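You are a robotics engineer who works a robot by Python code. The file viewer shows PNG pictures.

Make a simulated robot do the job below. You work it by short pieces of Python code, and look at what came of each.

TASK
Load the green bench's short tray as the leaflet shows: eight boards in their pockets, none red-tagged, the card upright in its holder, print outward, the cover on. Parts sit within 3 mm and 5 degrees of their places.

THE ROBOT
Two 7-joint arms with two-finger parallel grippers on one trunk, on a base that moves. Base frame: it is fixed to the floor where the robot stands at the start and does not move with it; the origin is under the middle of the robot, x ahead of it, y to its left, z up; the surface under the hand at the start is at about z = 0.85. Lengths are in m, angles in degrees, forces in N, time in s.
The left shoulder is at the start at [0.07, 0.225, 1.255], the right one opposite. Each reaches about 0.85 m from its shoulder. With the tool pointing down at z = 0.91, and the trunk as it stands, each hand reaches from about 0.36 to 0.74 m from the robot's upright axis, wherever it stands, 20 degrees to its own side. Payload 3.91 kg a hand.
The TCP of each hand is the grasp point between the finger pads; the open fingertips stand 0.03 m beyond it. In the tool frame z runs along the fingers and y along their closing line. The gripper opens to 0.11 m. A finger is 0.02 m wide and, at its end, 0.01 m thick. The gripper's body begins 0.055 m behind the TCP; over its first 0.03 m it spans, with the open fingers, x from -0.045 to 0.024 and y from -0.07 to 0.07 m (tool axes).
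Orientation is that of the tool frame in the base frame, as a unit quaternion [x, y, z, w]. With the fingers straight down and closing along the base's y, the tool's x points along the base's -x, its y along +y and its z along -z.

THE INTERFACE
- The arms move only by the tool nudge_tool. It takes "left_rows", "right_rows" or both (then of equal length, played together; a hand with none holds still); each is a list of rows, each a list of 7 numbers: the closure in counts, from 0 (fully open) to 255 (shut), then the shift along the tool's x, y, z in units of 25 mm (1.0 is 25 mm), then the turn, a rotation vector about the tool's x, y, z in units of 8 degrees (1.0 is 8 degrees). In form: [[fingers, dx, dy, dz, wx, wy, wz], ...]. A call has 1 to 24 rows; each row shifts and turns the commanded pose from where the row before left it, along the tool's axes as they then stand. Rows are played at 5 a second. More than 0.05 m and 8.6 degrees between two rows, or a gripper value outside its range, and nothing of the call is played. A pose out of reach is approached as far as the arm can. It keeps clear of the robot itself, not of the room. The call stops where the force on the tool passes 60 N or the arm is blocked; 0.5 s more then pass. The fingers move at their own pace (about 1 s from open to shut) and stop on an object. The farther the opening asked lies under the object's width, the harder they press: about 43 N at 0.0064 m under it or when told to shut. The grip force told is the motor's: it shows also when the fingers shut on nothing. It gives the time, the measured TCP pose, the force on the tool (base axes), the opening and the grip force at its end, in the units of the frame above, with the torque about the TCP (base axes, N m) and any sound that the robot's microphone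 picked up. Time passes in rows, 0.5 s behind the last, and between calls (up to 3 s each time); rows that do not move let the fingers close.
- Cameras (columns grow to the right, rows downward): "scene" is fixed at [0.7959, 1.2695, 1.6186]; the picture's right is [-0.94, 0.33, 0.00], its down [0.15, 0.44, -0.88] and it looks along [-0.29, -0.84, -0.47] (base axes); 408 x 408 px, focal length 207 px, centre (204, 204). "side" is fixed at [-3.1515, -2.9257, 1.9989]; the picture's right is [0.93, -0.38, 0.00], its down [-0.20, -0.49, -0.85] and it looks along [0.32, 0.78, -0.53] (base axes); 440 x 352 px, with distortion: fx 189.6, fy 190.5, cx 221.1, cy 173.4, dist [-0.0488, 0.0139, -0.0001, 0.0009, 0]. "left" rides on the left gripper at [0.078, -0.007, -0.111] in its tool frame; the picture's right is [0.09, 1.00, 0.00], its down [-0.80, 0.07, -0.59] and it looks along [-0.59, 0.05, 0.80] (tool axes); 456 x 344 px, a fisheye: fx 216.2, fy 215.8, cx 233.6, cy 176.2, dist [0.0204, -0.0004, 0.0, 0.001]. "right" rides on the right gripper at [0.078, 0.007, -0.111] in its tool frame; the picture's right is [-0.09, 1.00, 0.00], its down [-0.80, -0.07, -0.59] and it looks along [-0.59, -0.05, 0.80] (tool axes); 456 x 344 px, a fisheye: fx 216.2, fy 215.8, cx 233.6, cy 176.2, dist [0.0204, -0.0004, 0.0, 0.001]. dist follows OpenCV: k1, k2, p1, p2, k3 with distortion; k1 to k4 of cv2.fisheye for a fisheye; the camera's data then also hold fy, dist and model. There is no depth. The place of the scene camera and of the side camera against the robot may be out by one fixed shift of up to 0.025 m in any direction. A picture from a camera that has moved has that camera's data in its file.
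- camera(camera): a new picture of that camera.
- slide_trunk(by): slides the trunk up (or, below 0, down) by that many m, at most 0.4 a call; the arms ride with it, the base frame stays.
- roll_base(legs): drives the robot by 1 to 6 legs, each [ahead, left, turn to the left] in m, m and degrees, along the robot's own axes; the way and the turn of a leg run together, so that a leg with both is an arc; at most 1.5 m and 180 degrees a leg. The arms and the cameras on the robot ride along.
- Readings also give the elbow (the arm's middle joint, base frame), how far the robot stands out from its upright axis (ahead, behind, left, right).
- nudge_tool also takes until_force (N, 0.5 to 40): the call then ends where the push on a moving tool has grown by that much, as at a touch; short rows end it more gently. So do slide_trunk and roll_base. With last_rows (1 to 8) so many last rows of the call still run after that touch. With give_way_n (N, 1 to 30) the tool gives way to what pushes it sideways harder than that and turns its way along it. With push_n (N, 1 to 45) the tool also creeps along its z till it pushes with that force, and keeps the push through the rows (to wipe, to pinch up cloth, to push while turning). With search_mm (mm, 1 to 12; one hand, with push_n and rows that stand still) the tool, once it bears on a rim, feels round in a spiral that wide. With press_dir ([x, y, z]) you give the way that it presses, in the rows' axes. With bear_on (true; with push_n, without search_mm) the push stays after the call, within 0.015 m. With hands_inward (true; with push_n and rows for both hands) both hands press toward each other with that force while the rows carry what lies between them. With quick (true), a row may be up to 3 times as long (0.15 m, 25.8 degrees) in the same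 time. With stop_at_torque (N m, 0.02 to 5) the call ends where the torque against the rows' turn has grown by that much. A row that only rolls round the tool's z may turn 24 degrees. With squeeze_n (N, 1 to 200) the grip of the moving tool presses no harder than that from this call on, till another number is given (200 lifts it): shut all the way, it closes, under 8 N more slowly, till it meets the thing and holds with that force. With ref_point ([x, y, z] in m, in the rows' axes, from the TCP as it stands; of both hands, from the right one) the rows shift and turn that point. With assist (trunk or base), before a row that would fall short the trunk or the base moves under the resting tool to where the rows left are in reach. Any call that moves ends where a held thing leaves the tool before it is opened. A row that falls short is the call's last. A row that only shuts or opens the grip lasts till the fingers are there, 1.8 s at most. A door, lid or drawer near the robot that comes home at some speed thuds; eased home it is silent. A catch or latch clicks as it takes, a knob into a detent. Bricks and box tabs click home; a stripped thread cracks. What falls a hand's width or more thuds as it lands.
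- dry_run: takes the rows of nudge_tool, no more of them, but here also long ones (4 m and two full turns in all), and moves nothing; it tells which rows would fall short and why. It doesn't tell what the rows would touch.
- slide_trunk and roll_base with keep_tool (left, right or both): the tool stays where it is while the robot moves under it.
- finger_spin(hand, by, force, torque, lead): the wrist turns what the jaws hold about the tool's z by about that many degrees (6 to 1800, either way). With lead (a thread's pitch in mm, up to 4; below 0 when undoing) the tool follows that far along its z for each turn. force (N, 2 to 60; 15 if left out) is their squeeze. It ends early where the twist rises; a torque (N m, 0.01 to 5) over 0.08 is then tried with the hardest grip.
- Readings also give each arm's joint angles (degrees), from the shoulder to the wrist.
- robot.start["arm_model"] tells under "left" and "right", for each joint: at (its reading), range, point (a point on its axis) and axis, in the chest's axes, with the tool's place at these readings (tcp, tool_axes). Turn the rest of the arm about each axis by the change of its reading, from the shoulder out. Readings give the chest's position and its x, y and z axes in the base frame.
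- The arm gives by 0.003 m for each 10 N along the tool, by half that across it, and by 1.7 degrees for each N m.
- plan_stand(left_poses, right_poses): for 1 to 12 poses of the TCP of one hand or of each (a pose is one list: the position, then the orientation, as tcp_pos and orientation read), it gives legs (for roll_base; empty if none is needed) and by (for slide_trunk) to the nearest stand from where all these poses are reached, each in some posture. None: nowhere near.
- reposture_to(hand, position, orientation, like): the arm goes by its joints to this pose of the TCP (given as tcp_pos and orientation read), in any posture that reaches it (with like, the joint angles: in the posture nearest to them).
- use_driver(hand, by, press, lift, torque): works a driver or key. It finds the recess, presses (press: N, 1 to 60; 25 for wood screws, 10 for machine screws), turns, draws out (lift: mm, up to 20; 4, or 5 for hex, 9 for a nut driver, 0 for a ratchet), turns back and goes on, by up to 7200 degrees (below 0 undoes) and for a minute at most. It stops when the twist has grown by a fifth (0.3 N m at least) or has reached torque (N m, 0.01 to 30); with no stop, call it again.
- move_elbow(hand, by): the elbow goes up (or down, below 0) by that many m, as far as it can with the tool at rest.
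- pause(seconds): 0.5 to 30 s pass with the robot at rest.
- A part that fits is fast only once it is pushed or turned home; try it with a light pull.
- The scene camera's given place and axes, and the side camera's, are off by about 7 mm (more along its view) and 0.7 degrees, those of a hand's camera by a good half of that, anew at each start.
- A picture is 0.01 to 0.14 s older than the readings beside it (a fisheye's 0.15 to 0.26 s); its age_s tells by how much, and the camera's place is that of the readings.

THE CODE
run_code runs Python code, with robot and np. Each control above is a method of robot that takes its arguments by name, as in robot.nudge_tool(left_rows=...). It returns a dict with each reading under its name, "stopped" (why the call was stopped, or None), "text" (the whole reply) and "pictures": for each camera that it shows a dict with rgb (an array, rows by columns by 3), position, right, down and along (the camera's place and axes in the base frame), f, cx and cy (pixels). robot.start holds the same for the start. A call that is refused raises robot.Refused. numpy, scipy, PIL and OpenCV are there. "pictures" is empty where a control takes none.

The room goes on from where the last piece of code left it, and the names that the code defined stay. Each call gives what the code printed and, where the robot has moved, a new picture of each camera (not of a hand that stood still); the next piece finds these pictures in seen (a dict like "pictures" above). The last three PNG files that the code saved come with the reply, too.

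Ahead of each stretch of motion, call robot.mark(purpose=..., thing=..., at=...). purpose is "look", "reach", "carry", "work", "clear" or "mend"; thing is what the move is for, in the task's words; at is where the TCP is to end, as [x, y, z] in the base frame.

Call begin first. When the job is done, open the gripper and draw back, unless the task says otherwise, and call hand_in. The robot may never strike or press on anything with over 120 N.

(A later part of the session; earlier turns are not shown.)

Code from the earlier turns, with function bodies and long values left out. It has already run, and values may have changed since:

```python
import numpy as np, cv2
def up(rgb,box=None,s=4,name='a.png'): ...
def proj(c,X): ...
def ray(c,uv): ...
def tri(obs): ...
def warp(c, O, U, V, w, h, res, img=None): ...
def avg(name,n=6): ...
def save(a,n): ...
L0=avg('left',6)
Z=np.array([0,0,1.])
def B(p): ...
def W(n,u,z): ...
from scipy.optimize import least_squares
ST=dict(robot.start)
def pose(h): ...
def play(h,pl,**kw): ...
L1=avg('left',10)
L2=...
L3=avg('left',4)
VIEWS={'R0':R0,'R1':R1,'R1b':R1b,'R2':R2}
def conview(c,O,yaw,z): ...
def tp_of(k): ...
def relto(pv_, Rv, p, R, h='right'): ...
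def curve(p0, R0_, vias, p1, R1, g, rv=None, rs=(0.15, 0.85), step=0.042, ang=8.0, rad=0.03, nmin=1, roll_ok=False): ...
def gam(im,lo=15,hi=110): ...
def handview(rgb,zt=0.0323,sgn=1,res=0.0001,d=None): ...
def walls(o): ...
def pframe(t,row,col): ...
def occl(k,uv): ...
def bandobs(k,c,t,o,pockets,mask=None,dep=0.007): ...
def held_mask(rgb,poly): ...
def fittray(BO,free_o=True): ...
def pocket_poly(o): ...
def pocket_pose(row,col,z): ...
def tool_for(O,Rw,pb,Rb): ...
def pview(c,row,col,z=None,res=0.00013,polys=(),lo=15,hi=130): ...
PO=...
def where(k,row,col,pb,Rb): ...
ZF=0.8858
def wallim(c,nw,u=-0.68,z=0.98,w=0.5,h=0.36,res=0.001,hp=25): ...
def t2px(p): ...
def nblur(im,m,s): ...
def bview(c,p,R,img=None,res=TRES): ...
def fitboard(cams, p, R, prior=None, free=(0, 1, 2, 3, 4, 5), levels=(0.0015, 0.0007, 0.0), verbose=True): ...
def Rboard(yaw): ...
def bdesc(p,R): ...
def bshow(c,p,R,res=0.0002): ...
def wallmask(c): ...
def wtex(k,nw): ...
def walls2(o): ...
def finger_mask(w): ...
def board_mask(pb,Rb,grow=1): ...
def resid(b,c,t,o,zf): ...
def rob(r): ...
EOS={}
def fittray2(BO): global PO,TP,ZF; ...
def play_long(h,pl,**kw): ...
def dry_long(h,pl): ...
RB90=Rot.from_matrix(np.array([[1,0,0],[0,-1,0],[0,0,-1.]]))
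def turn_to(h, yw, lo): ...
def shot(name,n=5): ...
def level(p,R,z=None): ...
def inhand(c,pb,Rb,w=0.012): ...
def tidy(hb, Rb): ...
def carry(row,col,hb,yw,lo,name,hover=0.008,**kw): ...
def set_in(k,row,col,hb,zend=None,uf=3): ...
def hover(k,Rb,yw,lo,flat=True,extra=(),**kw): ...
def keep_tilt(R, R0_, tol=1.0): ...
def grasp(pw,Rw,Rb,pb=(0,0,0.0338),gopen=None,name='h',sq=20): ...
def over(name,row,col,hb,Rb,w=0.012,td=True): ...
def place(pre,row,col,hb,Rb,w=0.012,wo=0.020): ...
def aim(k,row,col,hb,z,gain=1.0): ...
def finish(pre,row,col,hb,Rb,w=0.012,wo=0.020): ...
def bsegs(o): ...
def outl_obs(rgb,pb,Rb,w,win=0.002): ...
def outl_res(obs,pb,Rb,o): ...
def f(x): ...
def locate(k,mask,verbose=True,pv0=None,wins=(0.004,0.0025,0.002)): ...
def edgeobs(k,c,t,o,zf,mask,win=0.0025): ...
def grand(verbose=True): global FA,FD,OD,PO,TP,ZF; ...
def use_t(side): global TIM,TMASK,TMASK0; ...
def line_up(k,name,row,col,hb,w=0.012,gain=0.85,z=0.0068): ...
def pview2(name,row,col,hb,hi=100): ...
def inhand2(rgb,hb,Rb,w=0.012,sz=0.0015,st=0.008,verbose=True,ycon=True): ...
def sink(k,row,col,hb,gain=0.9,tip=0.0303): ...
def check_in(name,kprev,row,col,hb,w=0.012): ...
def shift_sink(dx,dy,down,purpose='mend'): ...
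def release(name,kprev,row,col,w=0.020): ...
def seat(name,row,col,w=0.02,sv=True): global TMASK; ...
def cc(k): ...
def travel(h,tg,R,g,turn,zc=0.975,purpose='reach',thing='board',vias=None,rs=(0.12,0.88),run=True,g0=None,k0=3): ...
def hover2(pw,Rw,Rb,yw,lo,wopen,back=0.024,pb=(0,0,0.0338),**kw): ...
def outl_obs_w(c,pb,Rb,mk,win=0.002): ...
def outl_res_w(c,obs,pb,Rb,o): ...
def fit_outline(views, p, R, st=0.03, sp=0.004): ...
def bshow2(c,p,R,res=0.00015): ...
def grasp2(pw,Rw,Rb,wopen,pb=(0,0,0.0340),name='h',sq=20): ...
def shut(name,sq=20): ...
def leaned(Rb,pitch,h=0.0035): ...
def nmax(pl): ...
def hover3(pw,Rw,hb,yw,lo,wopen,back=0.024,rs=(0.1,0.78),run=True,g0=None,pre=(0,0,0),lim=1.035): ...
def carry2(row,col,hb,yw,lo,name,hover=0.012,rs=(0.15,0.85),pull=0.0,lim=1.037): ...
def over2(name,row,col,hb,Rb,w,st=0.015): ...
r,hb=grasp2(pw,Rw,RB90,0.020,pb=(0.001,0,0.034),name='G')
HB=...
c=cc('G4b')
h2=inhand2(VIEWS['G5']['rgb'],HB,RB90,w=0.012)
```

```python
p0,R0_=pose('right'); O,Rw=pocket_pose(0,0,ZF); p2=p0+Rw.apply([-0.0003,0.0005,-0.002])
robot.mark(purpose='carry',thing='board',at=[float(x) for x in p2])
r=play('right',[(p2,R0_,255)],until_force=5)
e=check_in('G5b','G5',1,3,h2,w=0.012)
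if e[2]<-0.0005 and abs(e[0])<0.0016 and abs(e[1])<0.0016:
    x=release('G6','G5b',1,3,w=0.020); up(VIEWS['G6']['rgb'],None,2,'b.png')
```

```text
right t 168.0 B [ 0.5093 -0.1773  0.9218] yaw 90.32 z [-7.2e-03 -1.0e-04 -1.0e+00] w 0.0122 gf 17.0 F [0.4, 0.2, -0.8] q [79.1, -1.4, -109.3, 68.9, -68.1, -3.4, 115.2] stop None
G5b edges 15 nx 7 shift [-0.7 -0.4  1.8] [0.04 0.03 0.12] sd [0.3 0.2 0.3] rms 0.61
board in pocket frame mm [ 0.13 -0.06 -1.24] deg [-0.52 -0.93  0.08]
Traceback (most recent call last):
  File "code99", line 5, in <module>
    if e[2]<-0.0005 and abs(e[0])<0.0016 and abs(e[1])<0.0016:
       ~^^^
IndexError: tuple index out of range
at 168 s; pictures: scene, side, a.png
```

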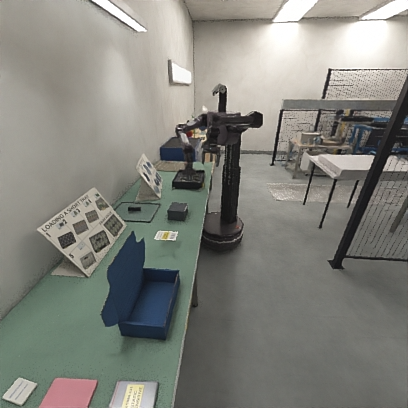

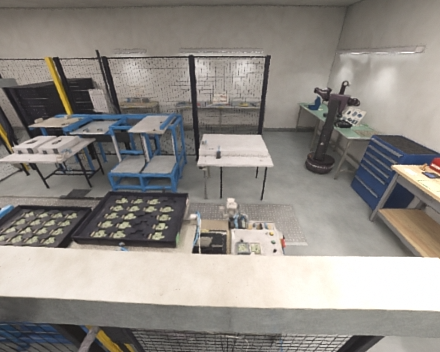

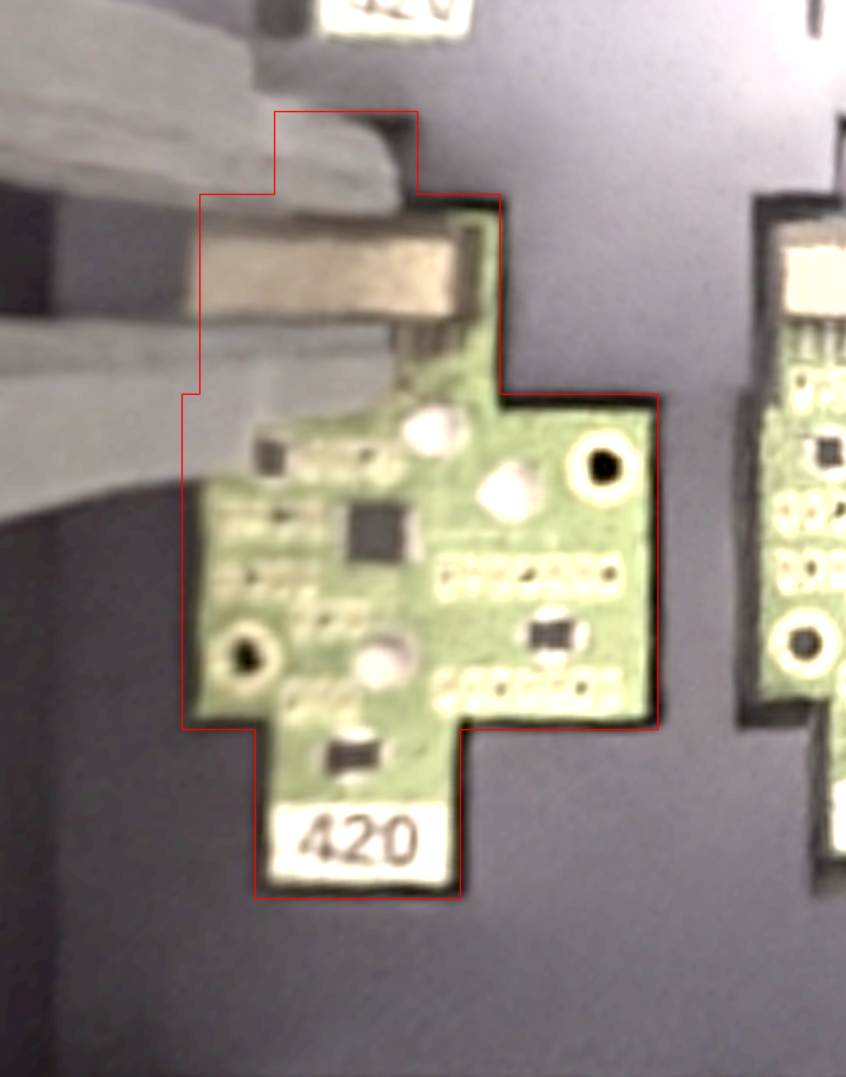

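```python
x=release('G6','G5b',1,3,w=0.020); up(VIEWS['G6']['rgb'],None,2,'b.png')
```

```text
right t 168.8 B [ 0.5094 -0.1776  0.922 ] yaw 90.32 z [-0.0066 -0.0029 -1.    ] w 0.0203 gf 0.1 F [0.1, 0.6, -0.5] q [79.1, -1.4, -109.3, 68.9, -68.1, -3.3, 115.2] stop None
G6 edges 18 nx 8 shift [-0.8 -0.4  0.4] [ 0.09 -0.    0.1 ] sd [0.2 0.2 0.2] rms 0.61
seat 1 3 mm [ 1.  -0.2 -1.1] deg [ 0.2 -0.3 -0.2] [0.85]
at 169 s; pictures: scene, right, side, c.png, b.png
```

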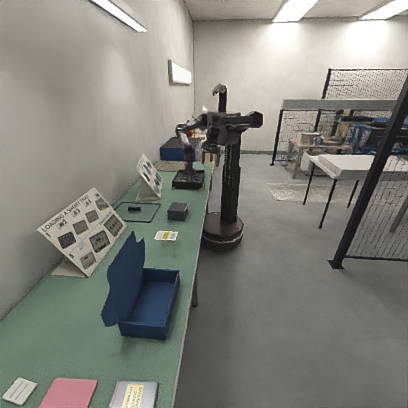

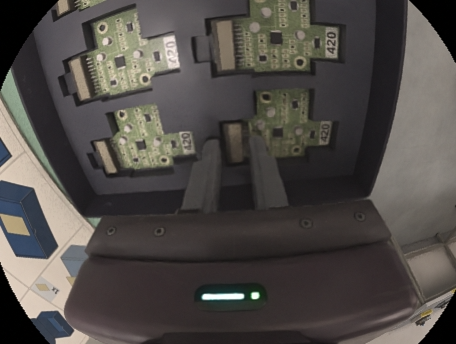

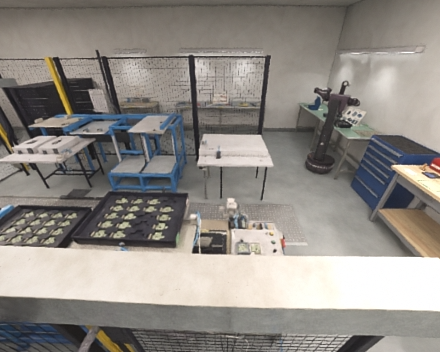

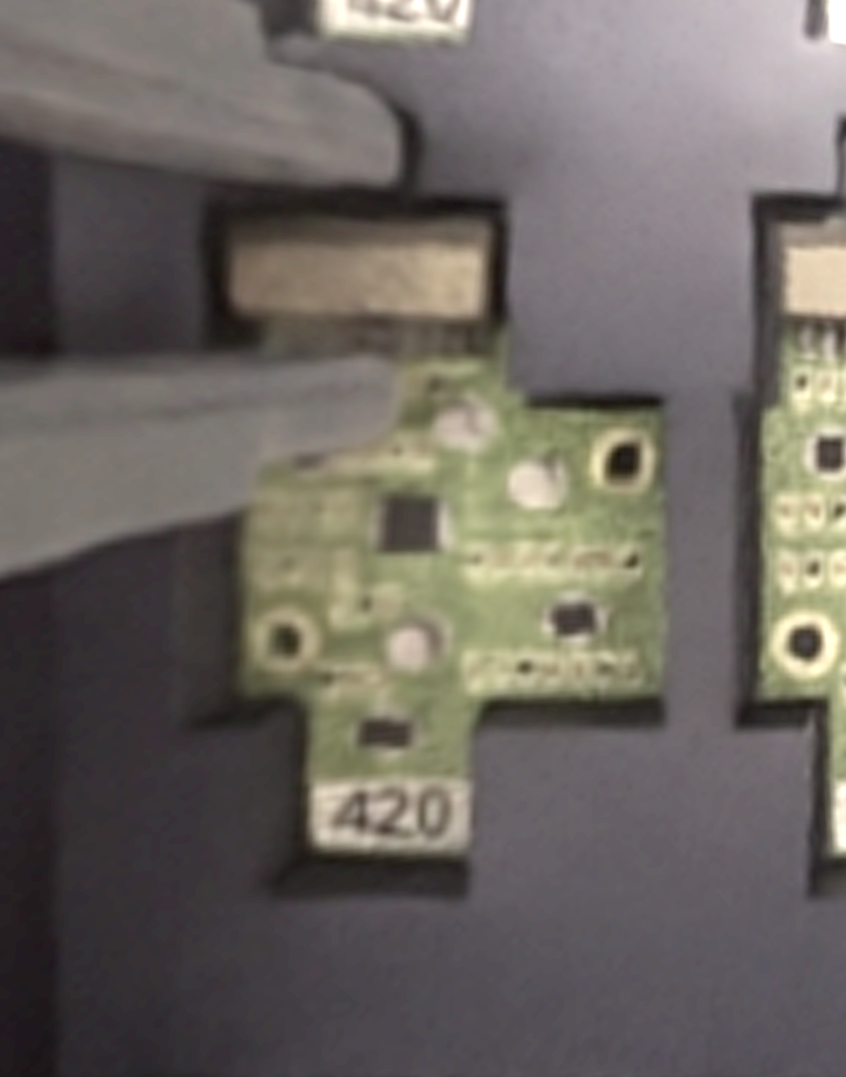

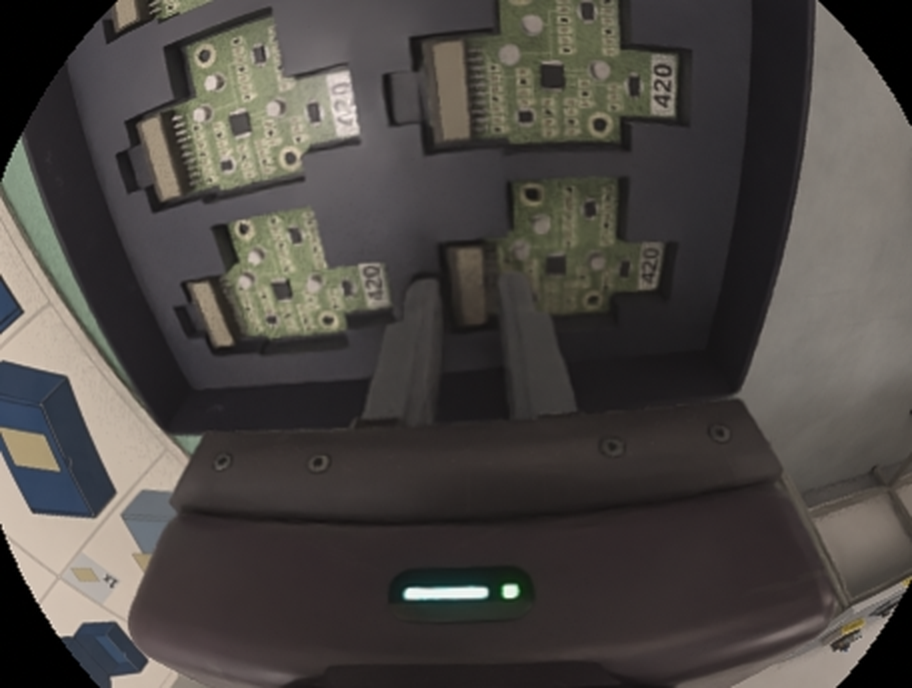

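```python
def visible(X,keys=None):
    out=[]
    for k in (keys or VIEWS):
        c=cc(k); uv=proj(c,X)
        if np.hypot(uv[0]-233.6,uv[1]-176.2)<228 and 4<uv[1]<340 and 0<uv[0]<456 and finger_mask(0.02)[int(uv[1]),int(uv[0])]==0:
            out.append((k,np.round(uv).astype(int).tolist(),round(float(np.linalg.norm(c['position']-X)),3),B(c['position']).round(2).tolist()))
    return out
def persp(c,X,w,h,res,upv=Z):
    d=X-c['position']; d=d/np.linalg.norm(d); r_=np.cross(d,upv); r_/=np.linalg.norm(r_); dn=np.cross(d,r_)
    return warp(c,X,r_,dn,w,h,res),(X,r_,dn,w,h,res)
def unp(c,meta,px):
    X,r_,dn,w,h,res=meta; return proj(c,X+((px[0]+.5)*res-w/2)*r_+((px[1]+.5)*res-h/2)*dn)
XC=W(0.965,-0.40,0.89); XH=W(0.388,-0.207,0.875)
vc=visible(XC); vh=visible(XH)
for v in vc: print('card',v)
for v in vh: print('holder',v)
def sheet(L,X,w,h,res,nc=4,gain=1):
    ims=[]
    for k in L:
        im,_=persp(cc(k),X,w,h,res); im=np.ascontiguousarray(np.clip(im*float(gain),0,255).astype(np.uint8)); cv2.putText(im,k,(4,16),0,0.6,(255,255,0),2); ims.append(im)
    while len(ims)%nc: ims.append(np.zeros_like(ims[0]))
    return np.vstack([np.hstack(ims[i:i+nc]) for i in range(0,len(ims),nc)])
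save(sheet([v[0] for v in vc][:16],XC,0.16,0.13,0.0004),'a.png')
save(sheet([v[0] for v in vh][:16],XH,0.16,0.13,0.0004),'b.png')
```

```text
card ('R1', [236, 201], 0.569, [0.67, -0.65, 1.31])
card ('R1b', [235, 178], 0.645, [0.67, -0.65, 1.41])
card ('D1', [450, 226], 0.47, [0.69, -0.75, 1.04])
card ('B1', [421, 258], 0.517, [0.59, -0.73, 1.04])
card ('B3', [427, 267], 0.517, [0.59, -0.73, 1.02])
card ('A1', [68, 267], 0.474, [0.62, -0.7, 1.04])
card ('A3', [66, 278], 0.469, [0.62, -0.69, 1.01])
card ('A4', [428, 245], 0.48, [0.62, -0.1, 1.04])
card ('A4b', [429, 245], 0.476, [0.63, -0.1, 1.04])
card ('A5', [429, 246], 0.473, [0.63, -0.1, 1.04])
card ('A5b', [432, 247], 0.473, [0.63, -0.1, 1.03])
card ('A5c', [432, 249], 0.471, [0.63, -0.1, 1.03])
card ('A6', [431, 247], 0.471, [0.63, -0.1, 1.03])
holder ('R0', [260, 47], 0.434, [0.39, -0.26, 1.31])
holder ('R1', [431, 97], 0.679, [0.67, -0.65, 1.31])
holder ('R1b', [409, 86], 0.746, [0.67, -0.65, 1.41])
holder ('D4', [404, 208], 0.34, [0.61, -0.4, 1.04])
holder ('D5', [409, 214], 0.339, [0.62, -0.4, 1.03])
holder ('D6', [409, 214], 0.339, [0.62, -0.4, 1.03])
holder ('B4', [424, 169], 0.313, [0.62, -0.34, 1.04])
holder ('B4b', [427, 169], 0.306, [0.62, -0.33, 1.04])
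holder ('B5', [429, 175], 0.303, [0.62, -0.33, 1.03])
holder ('B5b', [426, 169], 0.306, [0.61, -0.33, 1.04])
holder ('B6', [428, 176], 0.303, [0.61, -0.34, 1.03])
holder ('A4', [53, 175], 0.307, [0.62, -0.1, 1.04])
holder ('A4b', [50, 179], 0.307, [0.63, -0.1, 1.04])
holder ('A5', [47, 179], 0.307, [0.63, -0.1, 1.04])
holder ('A5b', [49, 182], 0.305, [0.63, -0.1, 1.03])
holder ('A5c', [46, 184], 0.305, [0.63, -0.1, 1.03])
holder ('A6', [45, 183], 0.304, [0.63, -0.1, 1.03])
holder ('G4', [362, 98], 0.21, [0.5, -0.26, 1.04])
holder ('G4b', [371, 99], 0.208, [0.51, -0.26, 1.04])
holder ('G5', [371, 103], 0.204, [0.5, -0.26, 1.04])
holder ('G5b', [372, 103], 0.203, [0.5, -0.26, 1.03])
holder ('G6', [372, 104], 0.203, [0.5, -0.26, 1.03])
at 169 s; pictures: a.png, b.png
```

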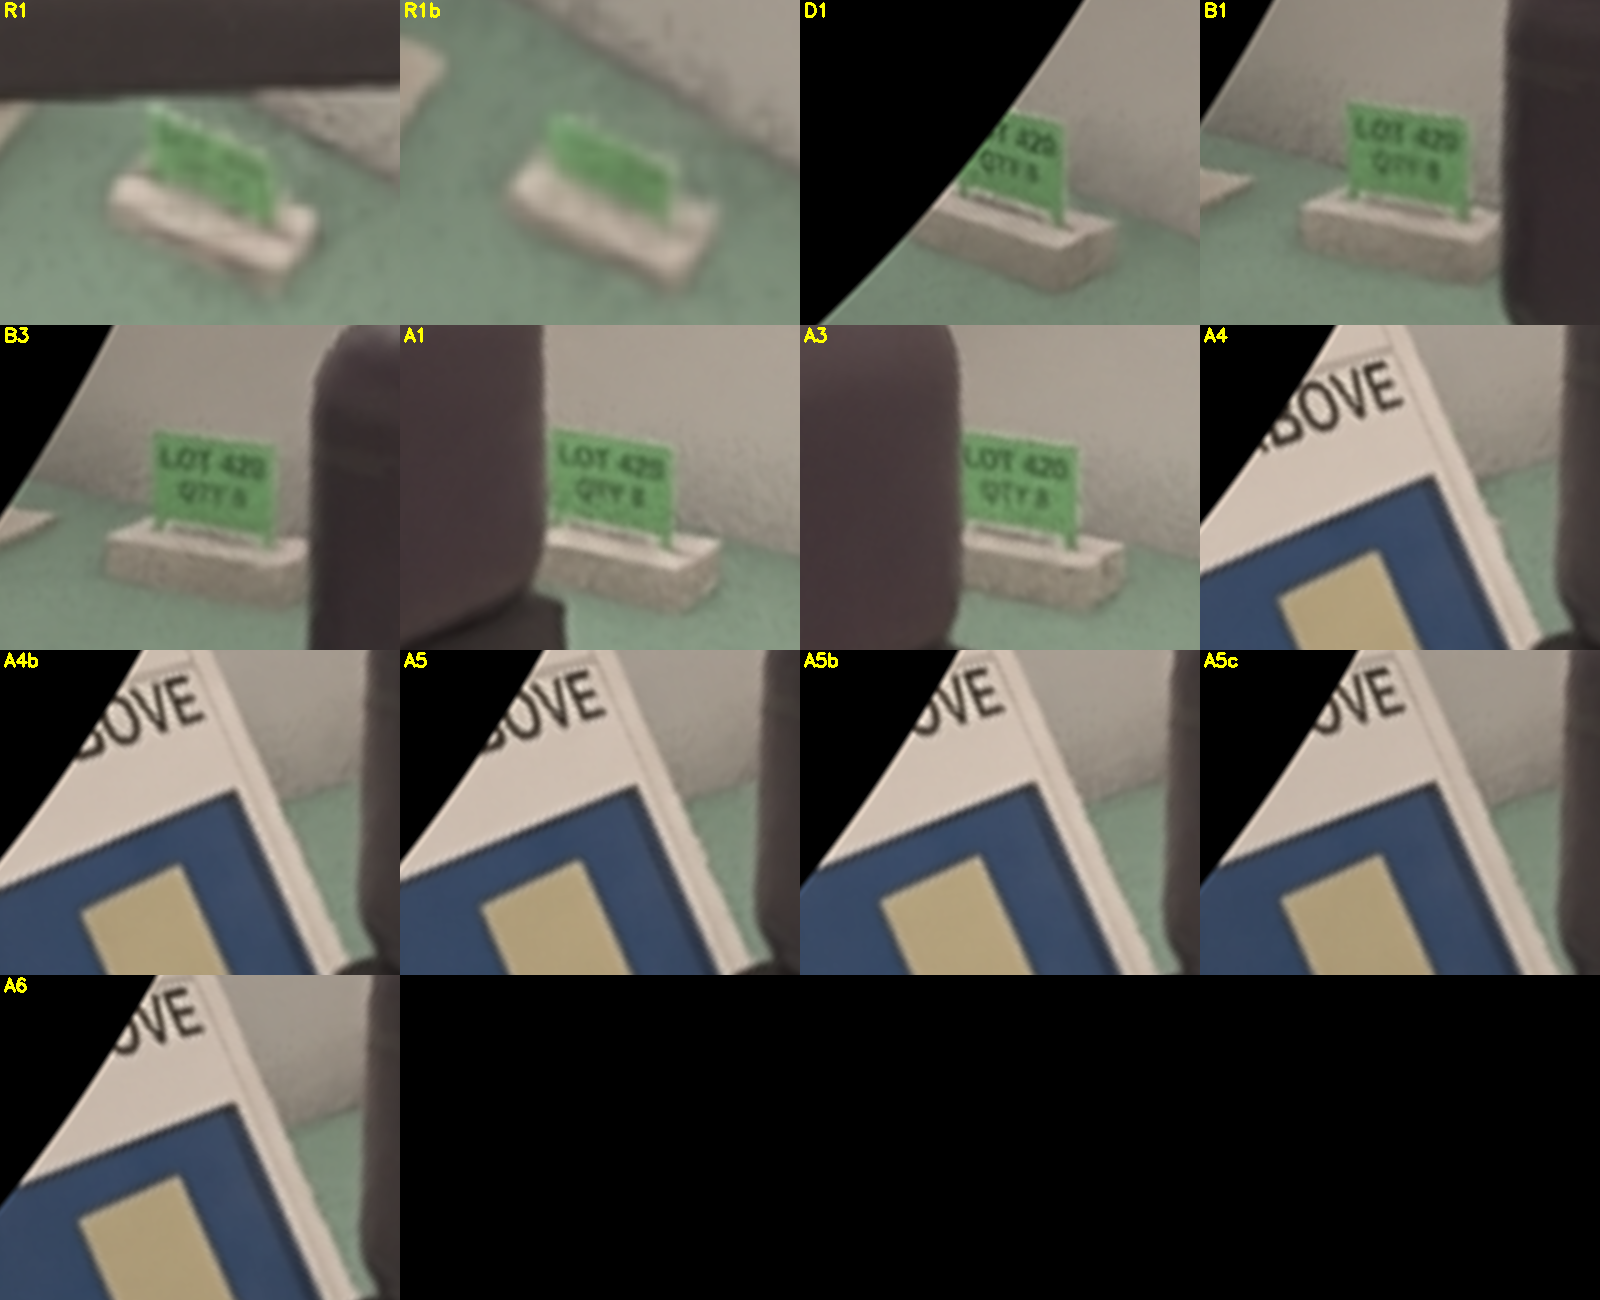

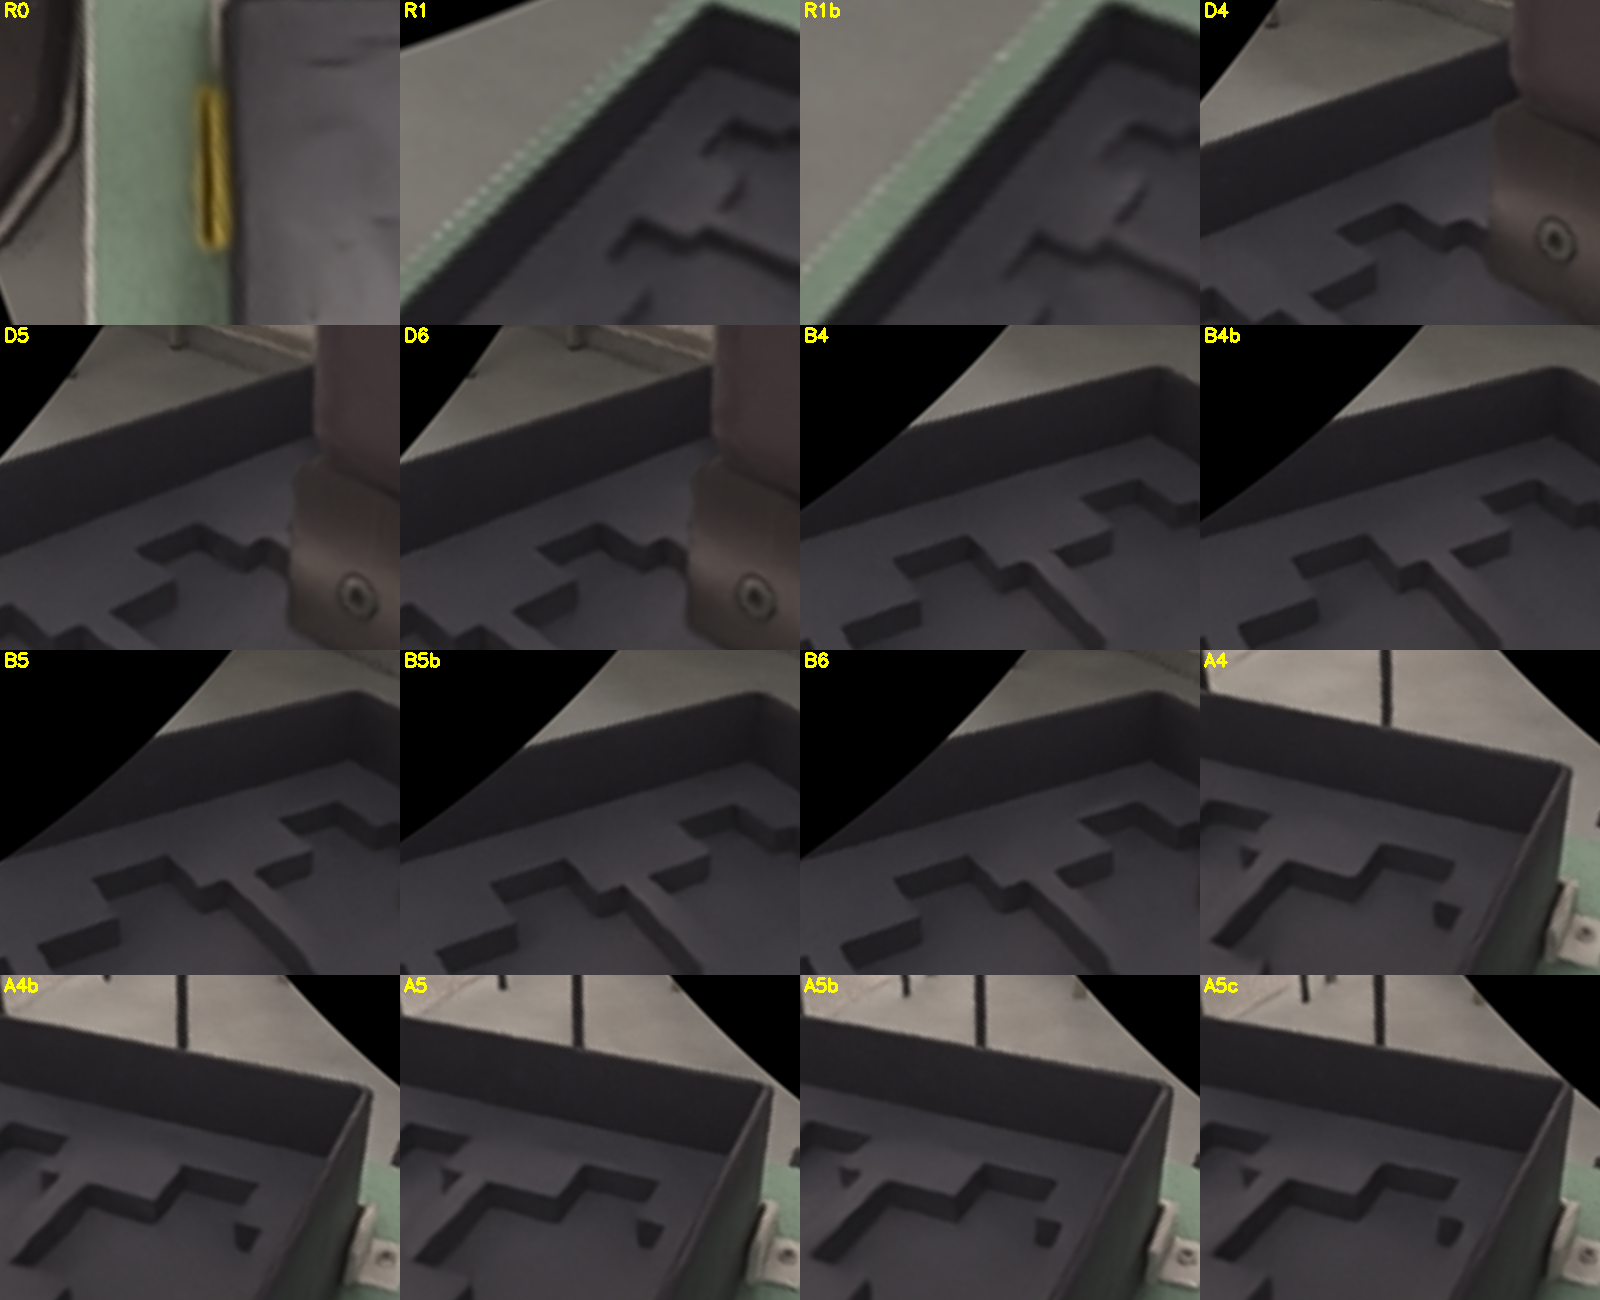

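```python
L=['B1','B3','A1','R1','R1b','R6','H1','F1','F2','E1','G1','D1']
ims=[];META={}
for k in L:
    im,META[k]=persp(cc(k),XC,0.12,0.10,0.0003); im=np.ascontiguousarray(im); cv2.putText(im,k,(4,16),0,0.6,(255,255,0),2)
    for x in range(0,400,50): cv2.line(im,(x,325),(x,333),(255,255,0),1)
    for y in range(0,333,50): cv2.line(im,(392,y),(400,y),(255,255,0),1)
    ims.append(im)
save(np.vstack([np.hstack(ims[i:i+4]) for i in range(0,12,4)]),'a.png')
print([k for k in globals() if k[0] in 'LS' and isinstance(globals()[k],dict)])
```

```text
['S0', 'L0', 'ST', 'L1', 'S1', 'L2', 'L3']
at 169 s; pictures: a.png
```

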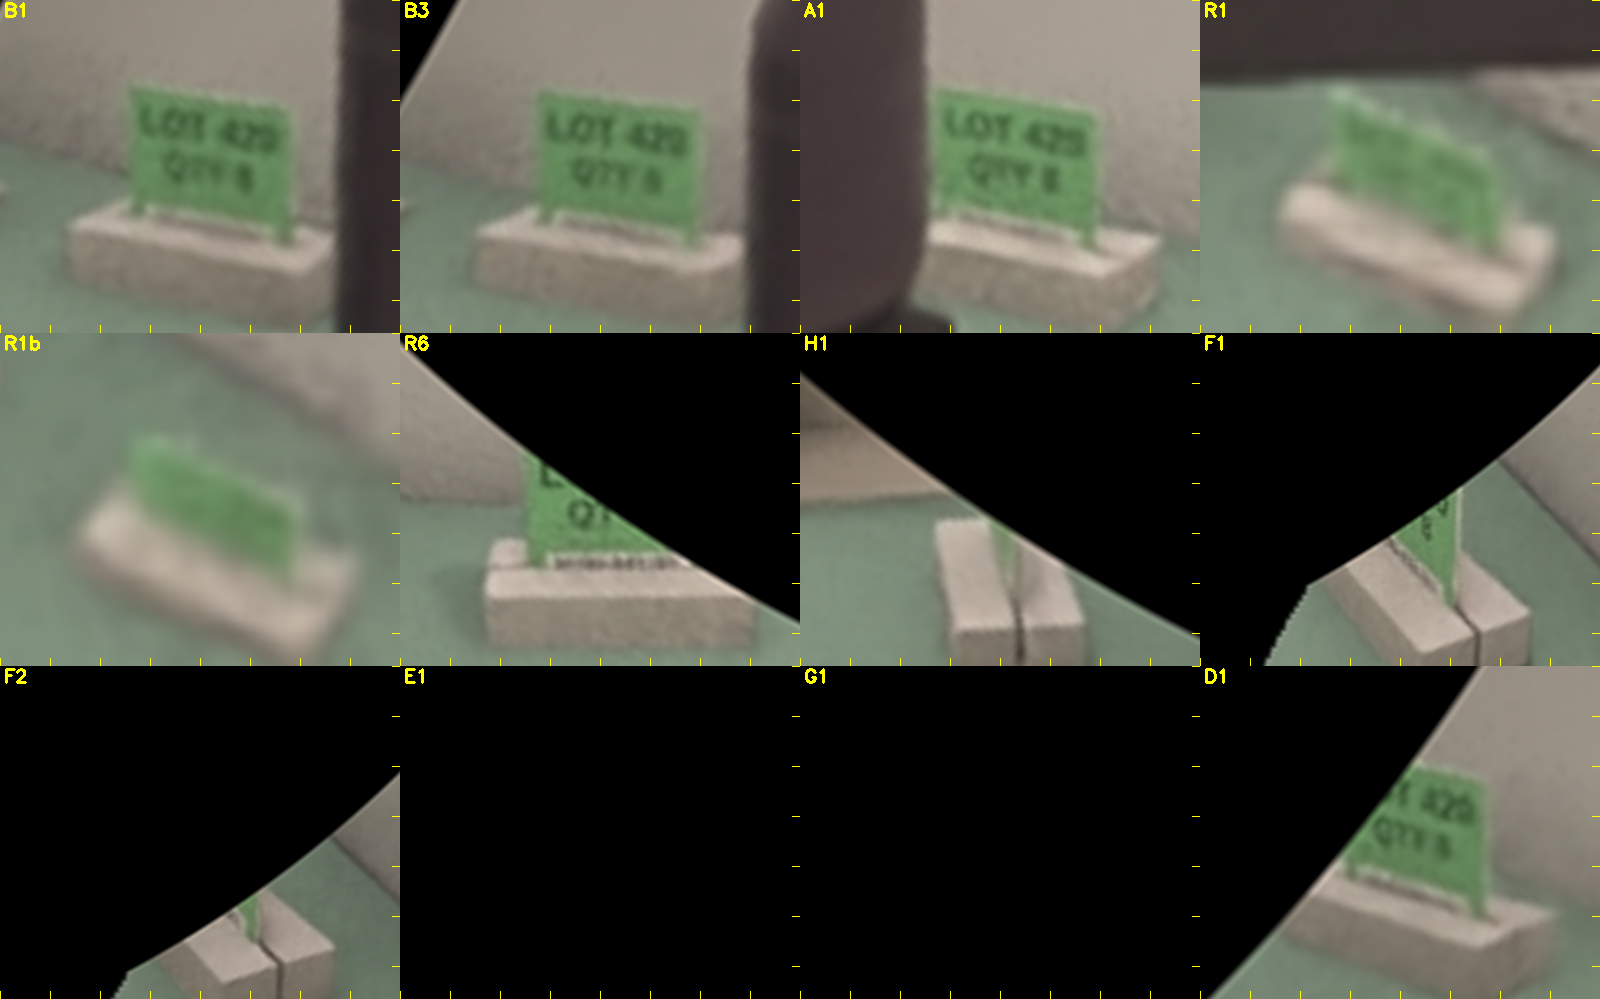

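```python
PT={'TL':{'B1':(128,85),'B3':(137,90),'A1':(135,87),'R1':(132,90),'R1b':(135,102)},
'TR':{'B1':(293,107),'B3':(303,108),'A1':(298,113),'R1':(300,152),'R1b':(300,163),'D1':(287,112)},
'BR':{'B1':(292,247),'B3':(302,249),'A1':(298,251),'R1':(298,255),'R1b':(294,253),'D1':(286,250),'F1':(252,270),'F2':(255,273)},
'BL':{'B1':(132,217),'B3':(139,224),'A1':(138,217),'R6':(129,233),'R1':(137,185)},
'sFR':{'B1':(296,272),'B3':(290,270),'A1':(305,273),'R1':(312,295),'D1':(280,282),'F1':(222,320),'F2':(222,315),'H1':(152,297),'R6':(355,268)},
'sFL':{'B1':(68,228),'B3':(76,233),'R1':(80,203),'R6':(87,264),'H1':(135,190)},
'sBR':{'A1':(362,238),'R1':(355,238),'D1':(358,247),'F1':(330,278),'F2':(335,278),'H1':(285,290)}}
CP={}
for n_,o in PT.items():
    X,res=tri([(cc(k),unp(cc(k),META[k],px)) for k,px in o.items()]); CP[n_]=X; print(n_,B(X),np.round(np.abs(res).max(),1))
for a_,b_ in(('TL','TR'),('BL','BR'),('sFL','sFR'),('sFR','sBR')):
    d=B(CP[a_]-CP[b_]); print(a_,b_,round(np.linalg.norm(d),4),round(np.degrees(np.arctan2(d[1],d[0])),1))
for k in('L0','L1','L2','L3'): print(k,B(globals()[k]['position']))
up(L0['rgb'],None,2,'a.png'); up(L1['rgb'],None,2,'b.png'); up(L2['rgb'],None,2,'c.png')
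```

```text
TL [ 0.9585 -0.3796  0.9123] 0.9
TR [ 0.9719 -0.4317  0.9119] 0.8
BR [ 0.9699 -0.4337  0.8711] 2.1
BL [ 0.96   -0.3785  0.8695] 0.8
sFR [ 0.9558 -0.4465  0.8695] 2.5
sFL [ 0.9421 -0.3693  0.8686] 1.2
sBR [ 0.9902 -0.442   0.8704] 1.5
TL TR 0.0538 104.4
BL BR 0.056 100.2
sFL sFR 0.0784 100.1
sFR sBR 0.0347 -172.5
L0 [0.2244 0.0572 1.3188]
L1 [0.6138 0.5042 1.195 ]
L2 [0.3357 0.5918 1.2013]
L3 [0.3371 0.132  1.2016]
at 169 s; pictures: a.png, b.png, c.png
```

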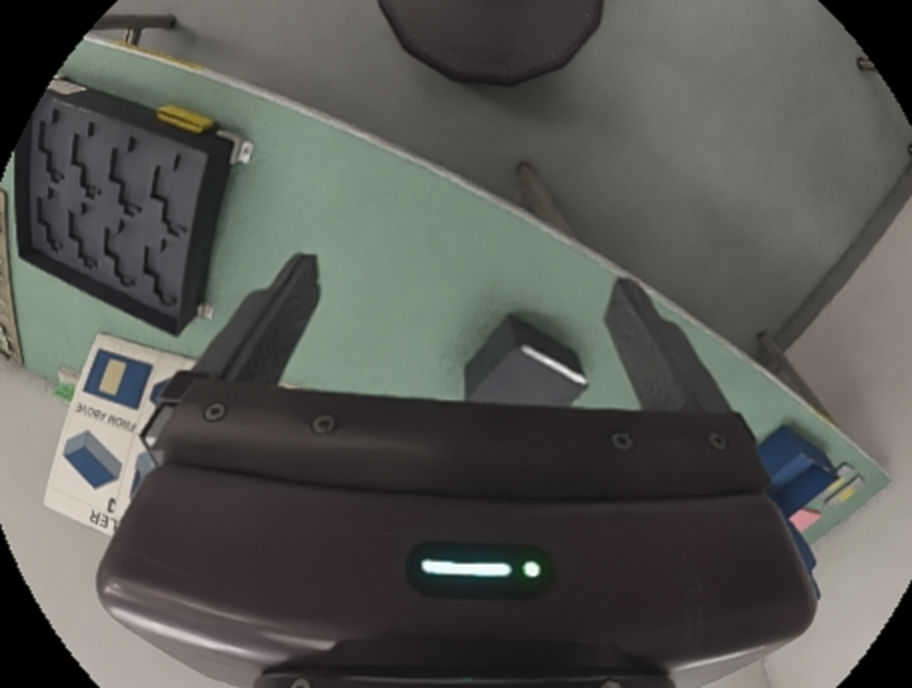

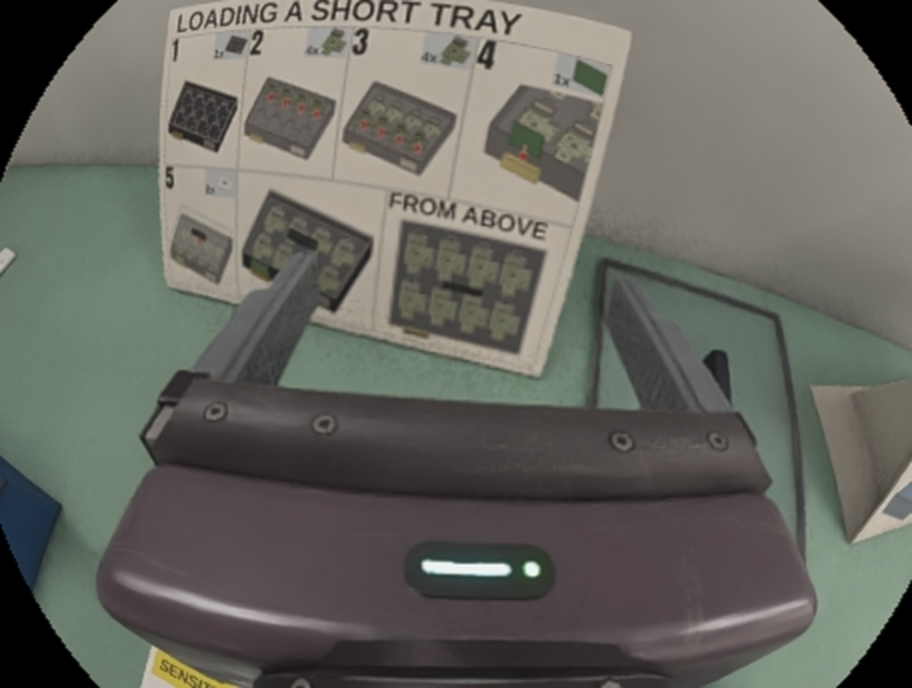

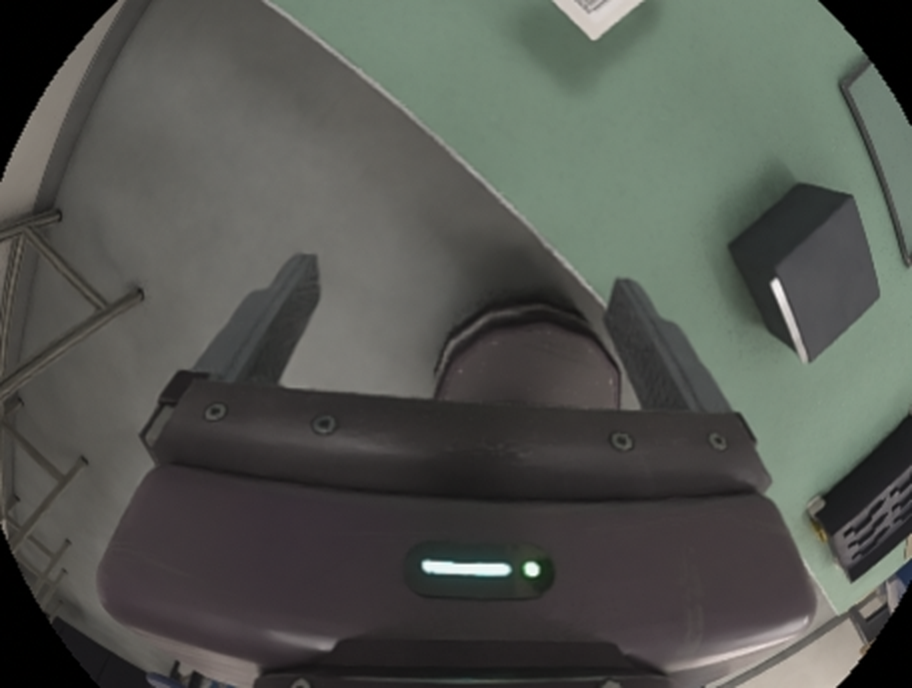

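```python
up(L1['rgb'],(70,0,330,200),6,'a.png')
Ln=avg('left',8); Sn=avg('scene',12)
ims=[]
for nm,c in(('L0',L0),('L2',L2),('L3',L3),('Ln',Ln),('R0',cc('R0')),('S',Sn)):
    im,META[nm]=persp(c,W(0.388,-0.207,0.88),0.13,0.11,0.00025); im=np.ascontiguousarray(gam(im,0,170).astype(np.uint8)); cv2.putText(im,nm,(4,16),0,0.6,(255,255,0),2); ims.append(im)
save(np.vstack([np.hstack(ims[:3]),np.hstack(ims[3:])]),'b.png')
```

```text
at 169 s; pictures: a.png, b.png
```

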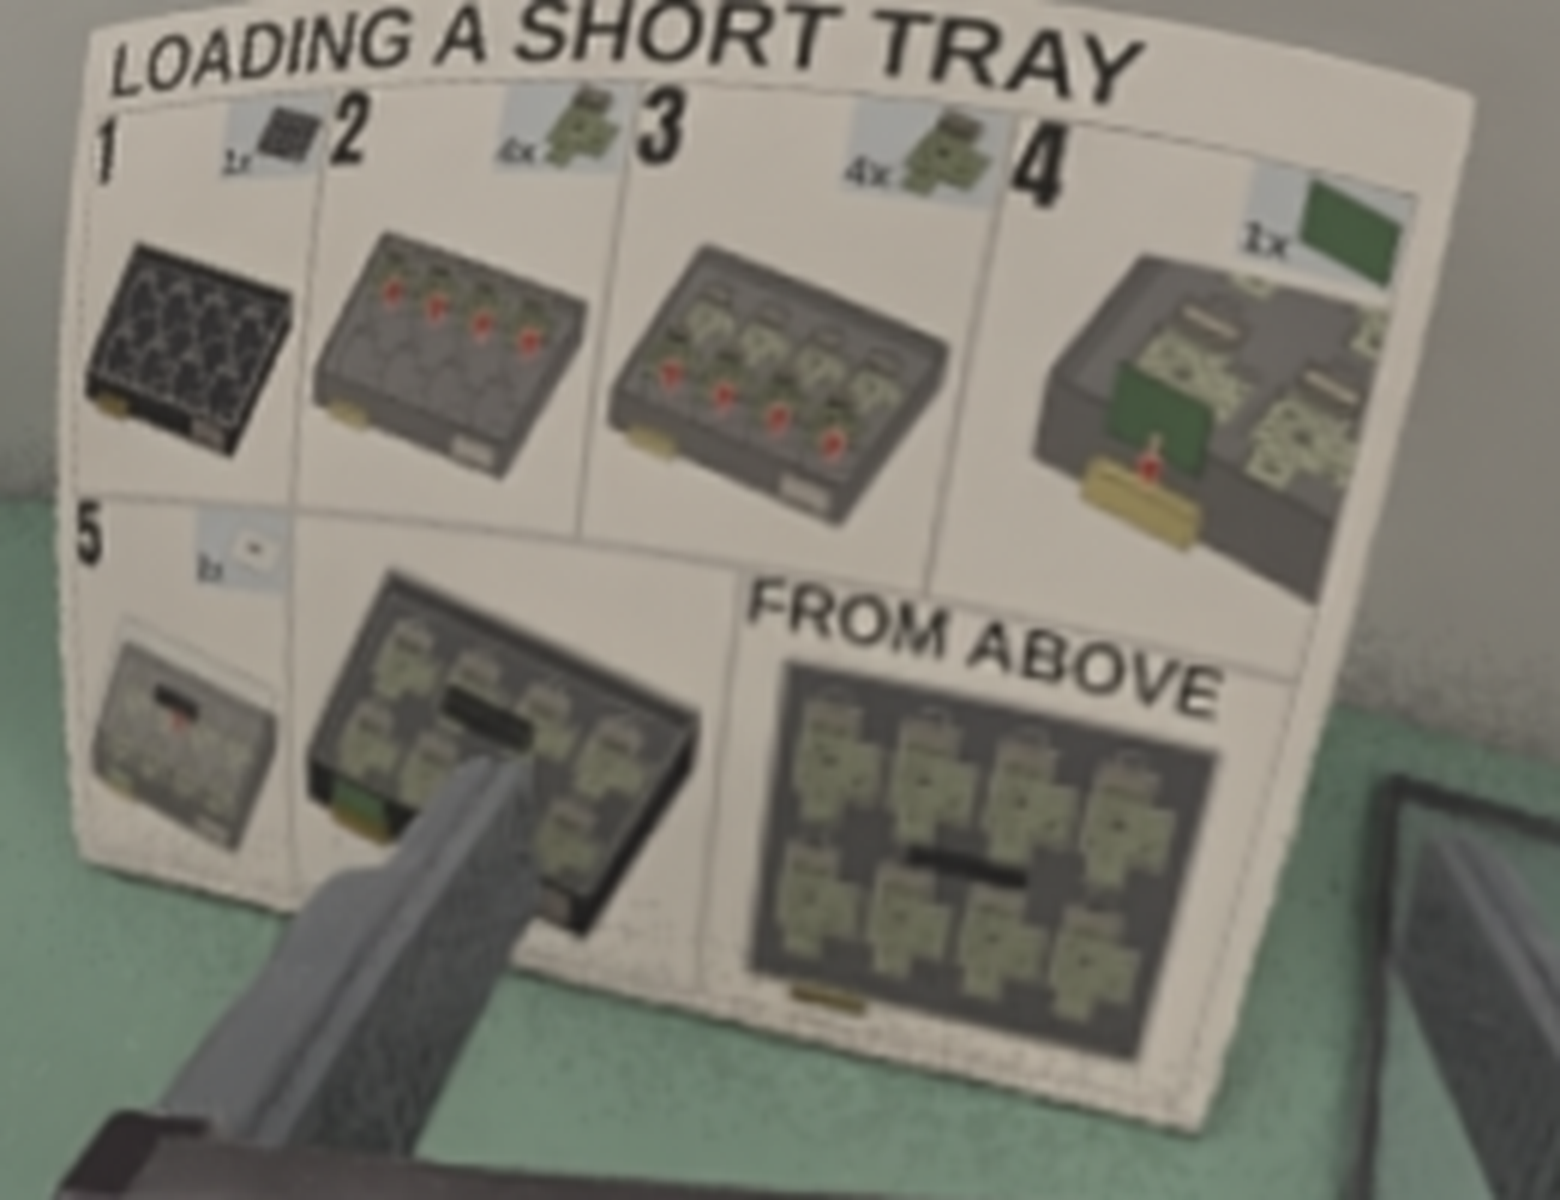

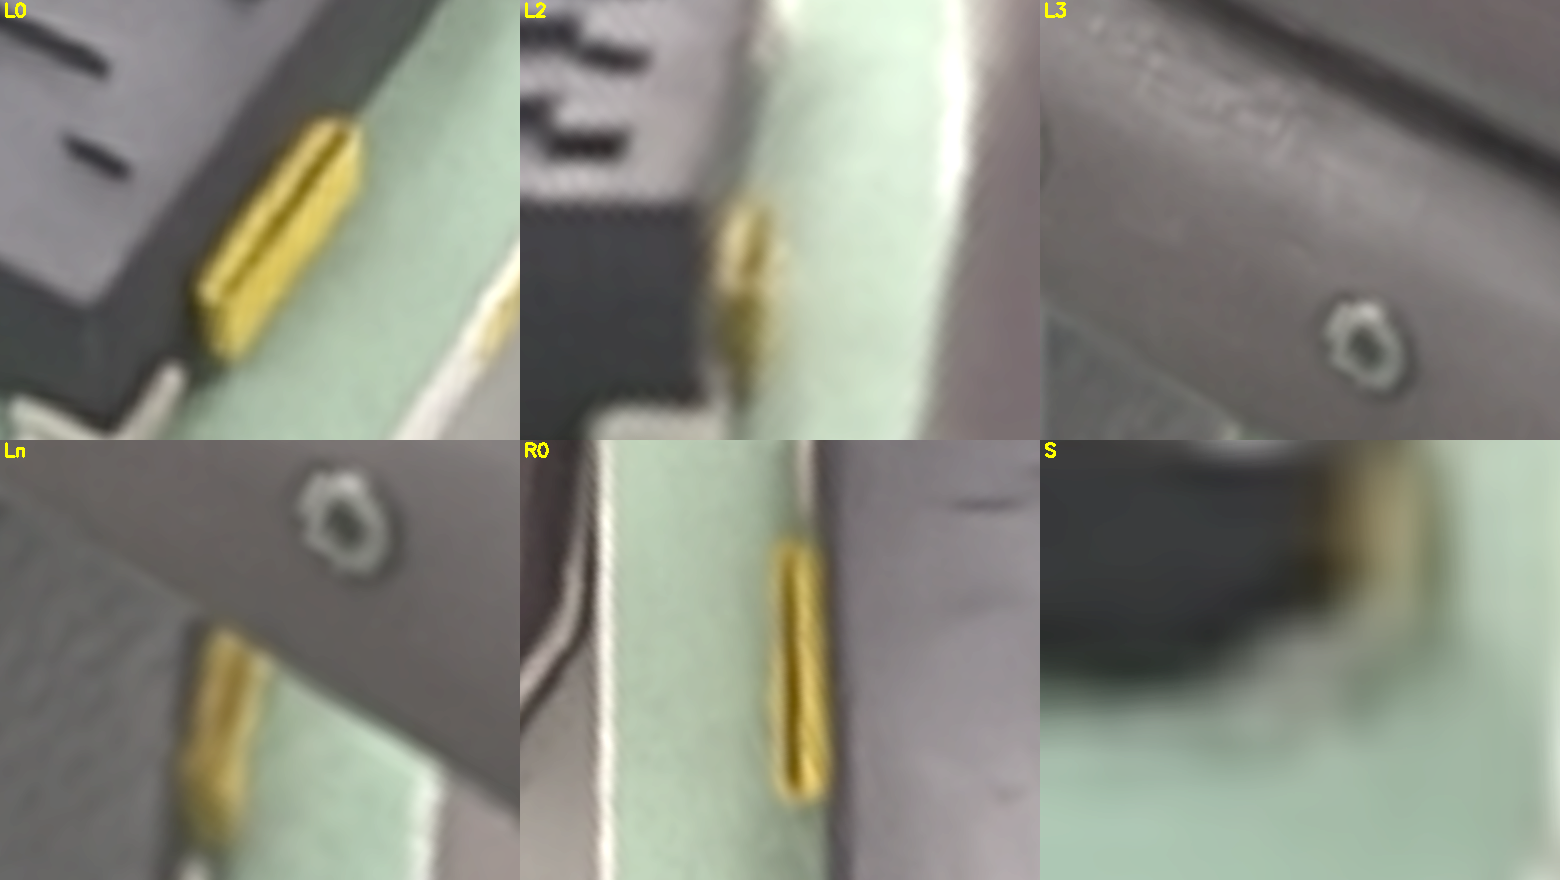

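```python
cs=np.array([(93,25),(1476,95),(1203,1133),(80,860)],float)/6+[70,0]-0.42
# plane of the leaflet from its corners (a rectangle)
d=ray(L1,cs); C=np.asarray(L1['position'])
def f(t):
    X=C+d*t[:,None]; e1=X[1]-X[0]; e2=X[3]-X[0]
    return np.r_[X[0]+X[2]-X[1]-X[3],e1@e2*3,(X[2,2]+X[3,2])/2-0.853]
s=least_squares(f,np.full(4,0.4)); X=C+d*s.x[:,None]; print(B(X),s.fun)
e1=X[1]-X[0]+X[2]-X[3]; e2=X[3]-X[0]+X[2]-X[1]; w_=np.linalg.norm(e1)/2; h_=np.linalg.norm(e2)/2; e1/=2*w_; e2/=2*h_; print(w_,h_)
O=X.mean(0)
im=warp(L1,O+e1*w_*0.36-e2*h_*0.17,e1,e2,w_*0.28,h_*0.48,0.00012); save(gam(im,20,170),'a.png')
im=warp(L1,O-e1*w_*0.12+e2*h_*0.27,e1,e2,w_*0.4,h_*0.46,0.00014); save(gam(im,10,150),'b.png')
```

```text
[[0.9606 0.8855 1.1208]
 [0.9695 0.4603 1.118 ]
 [0.819  0.4574 0.8516]
 [0.8104 0.8834 0.8544]] [-6.52418866e-04 -6.36586790e-04 -8.50480424e-05  7.51031537e-04
  5.74746090e-06]
0.4256708393741038 0.3059071864615721
at 169 s; pictures: a.png, b.png
```

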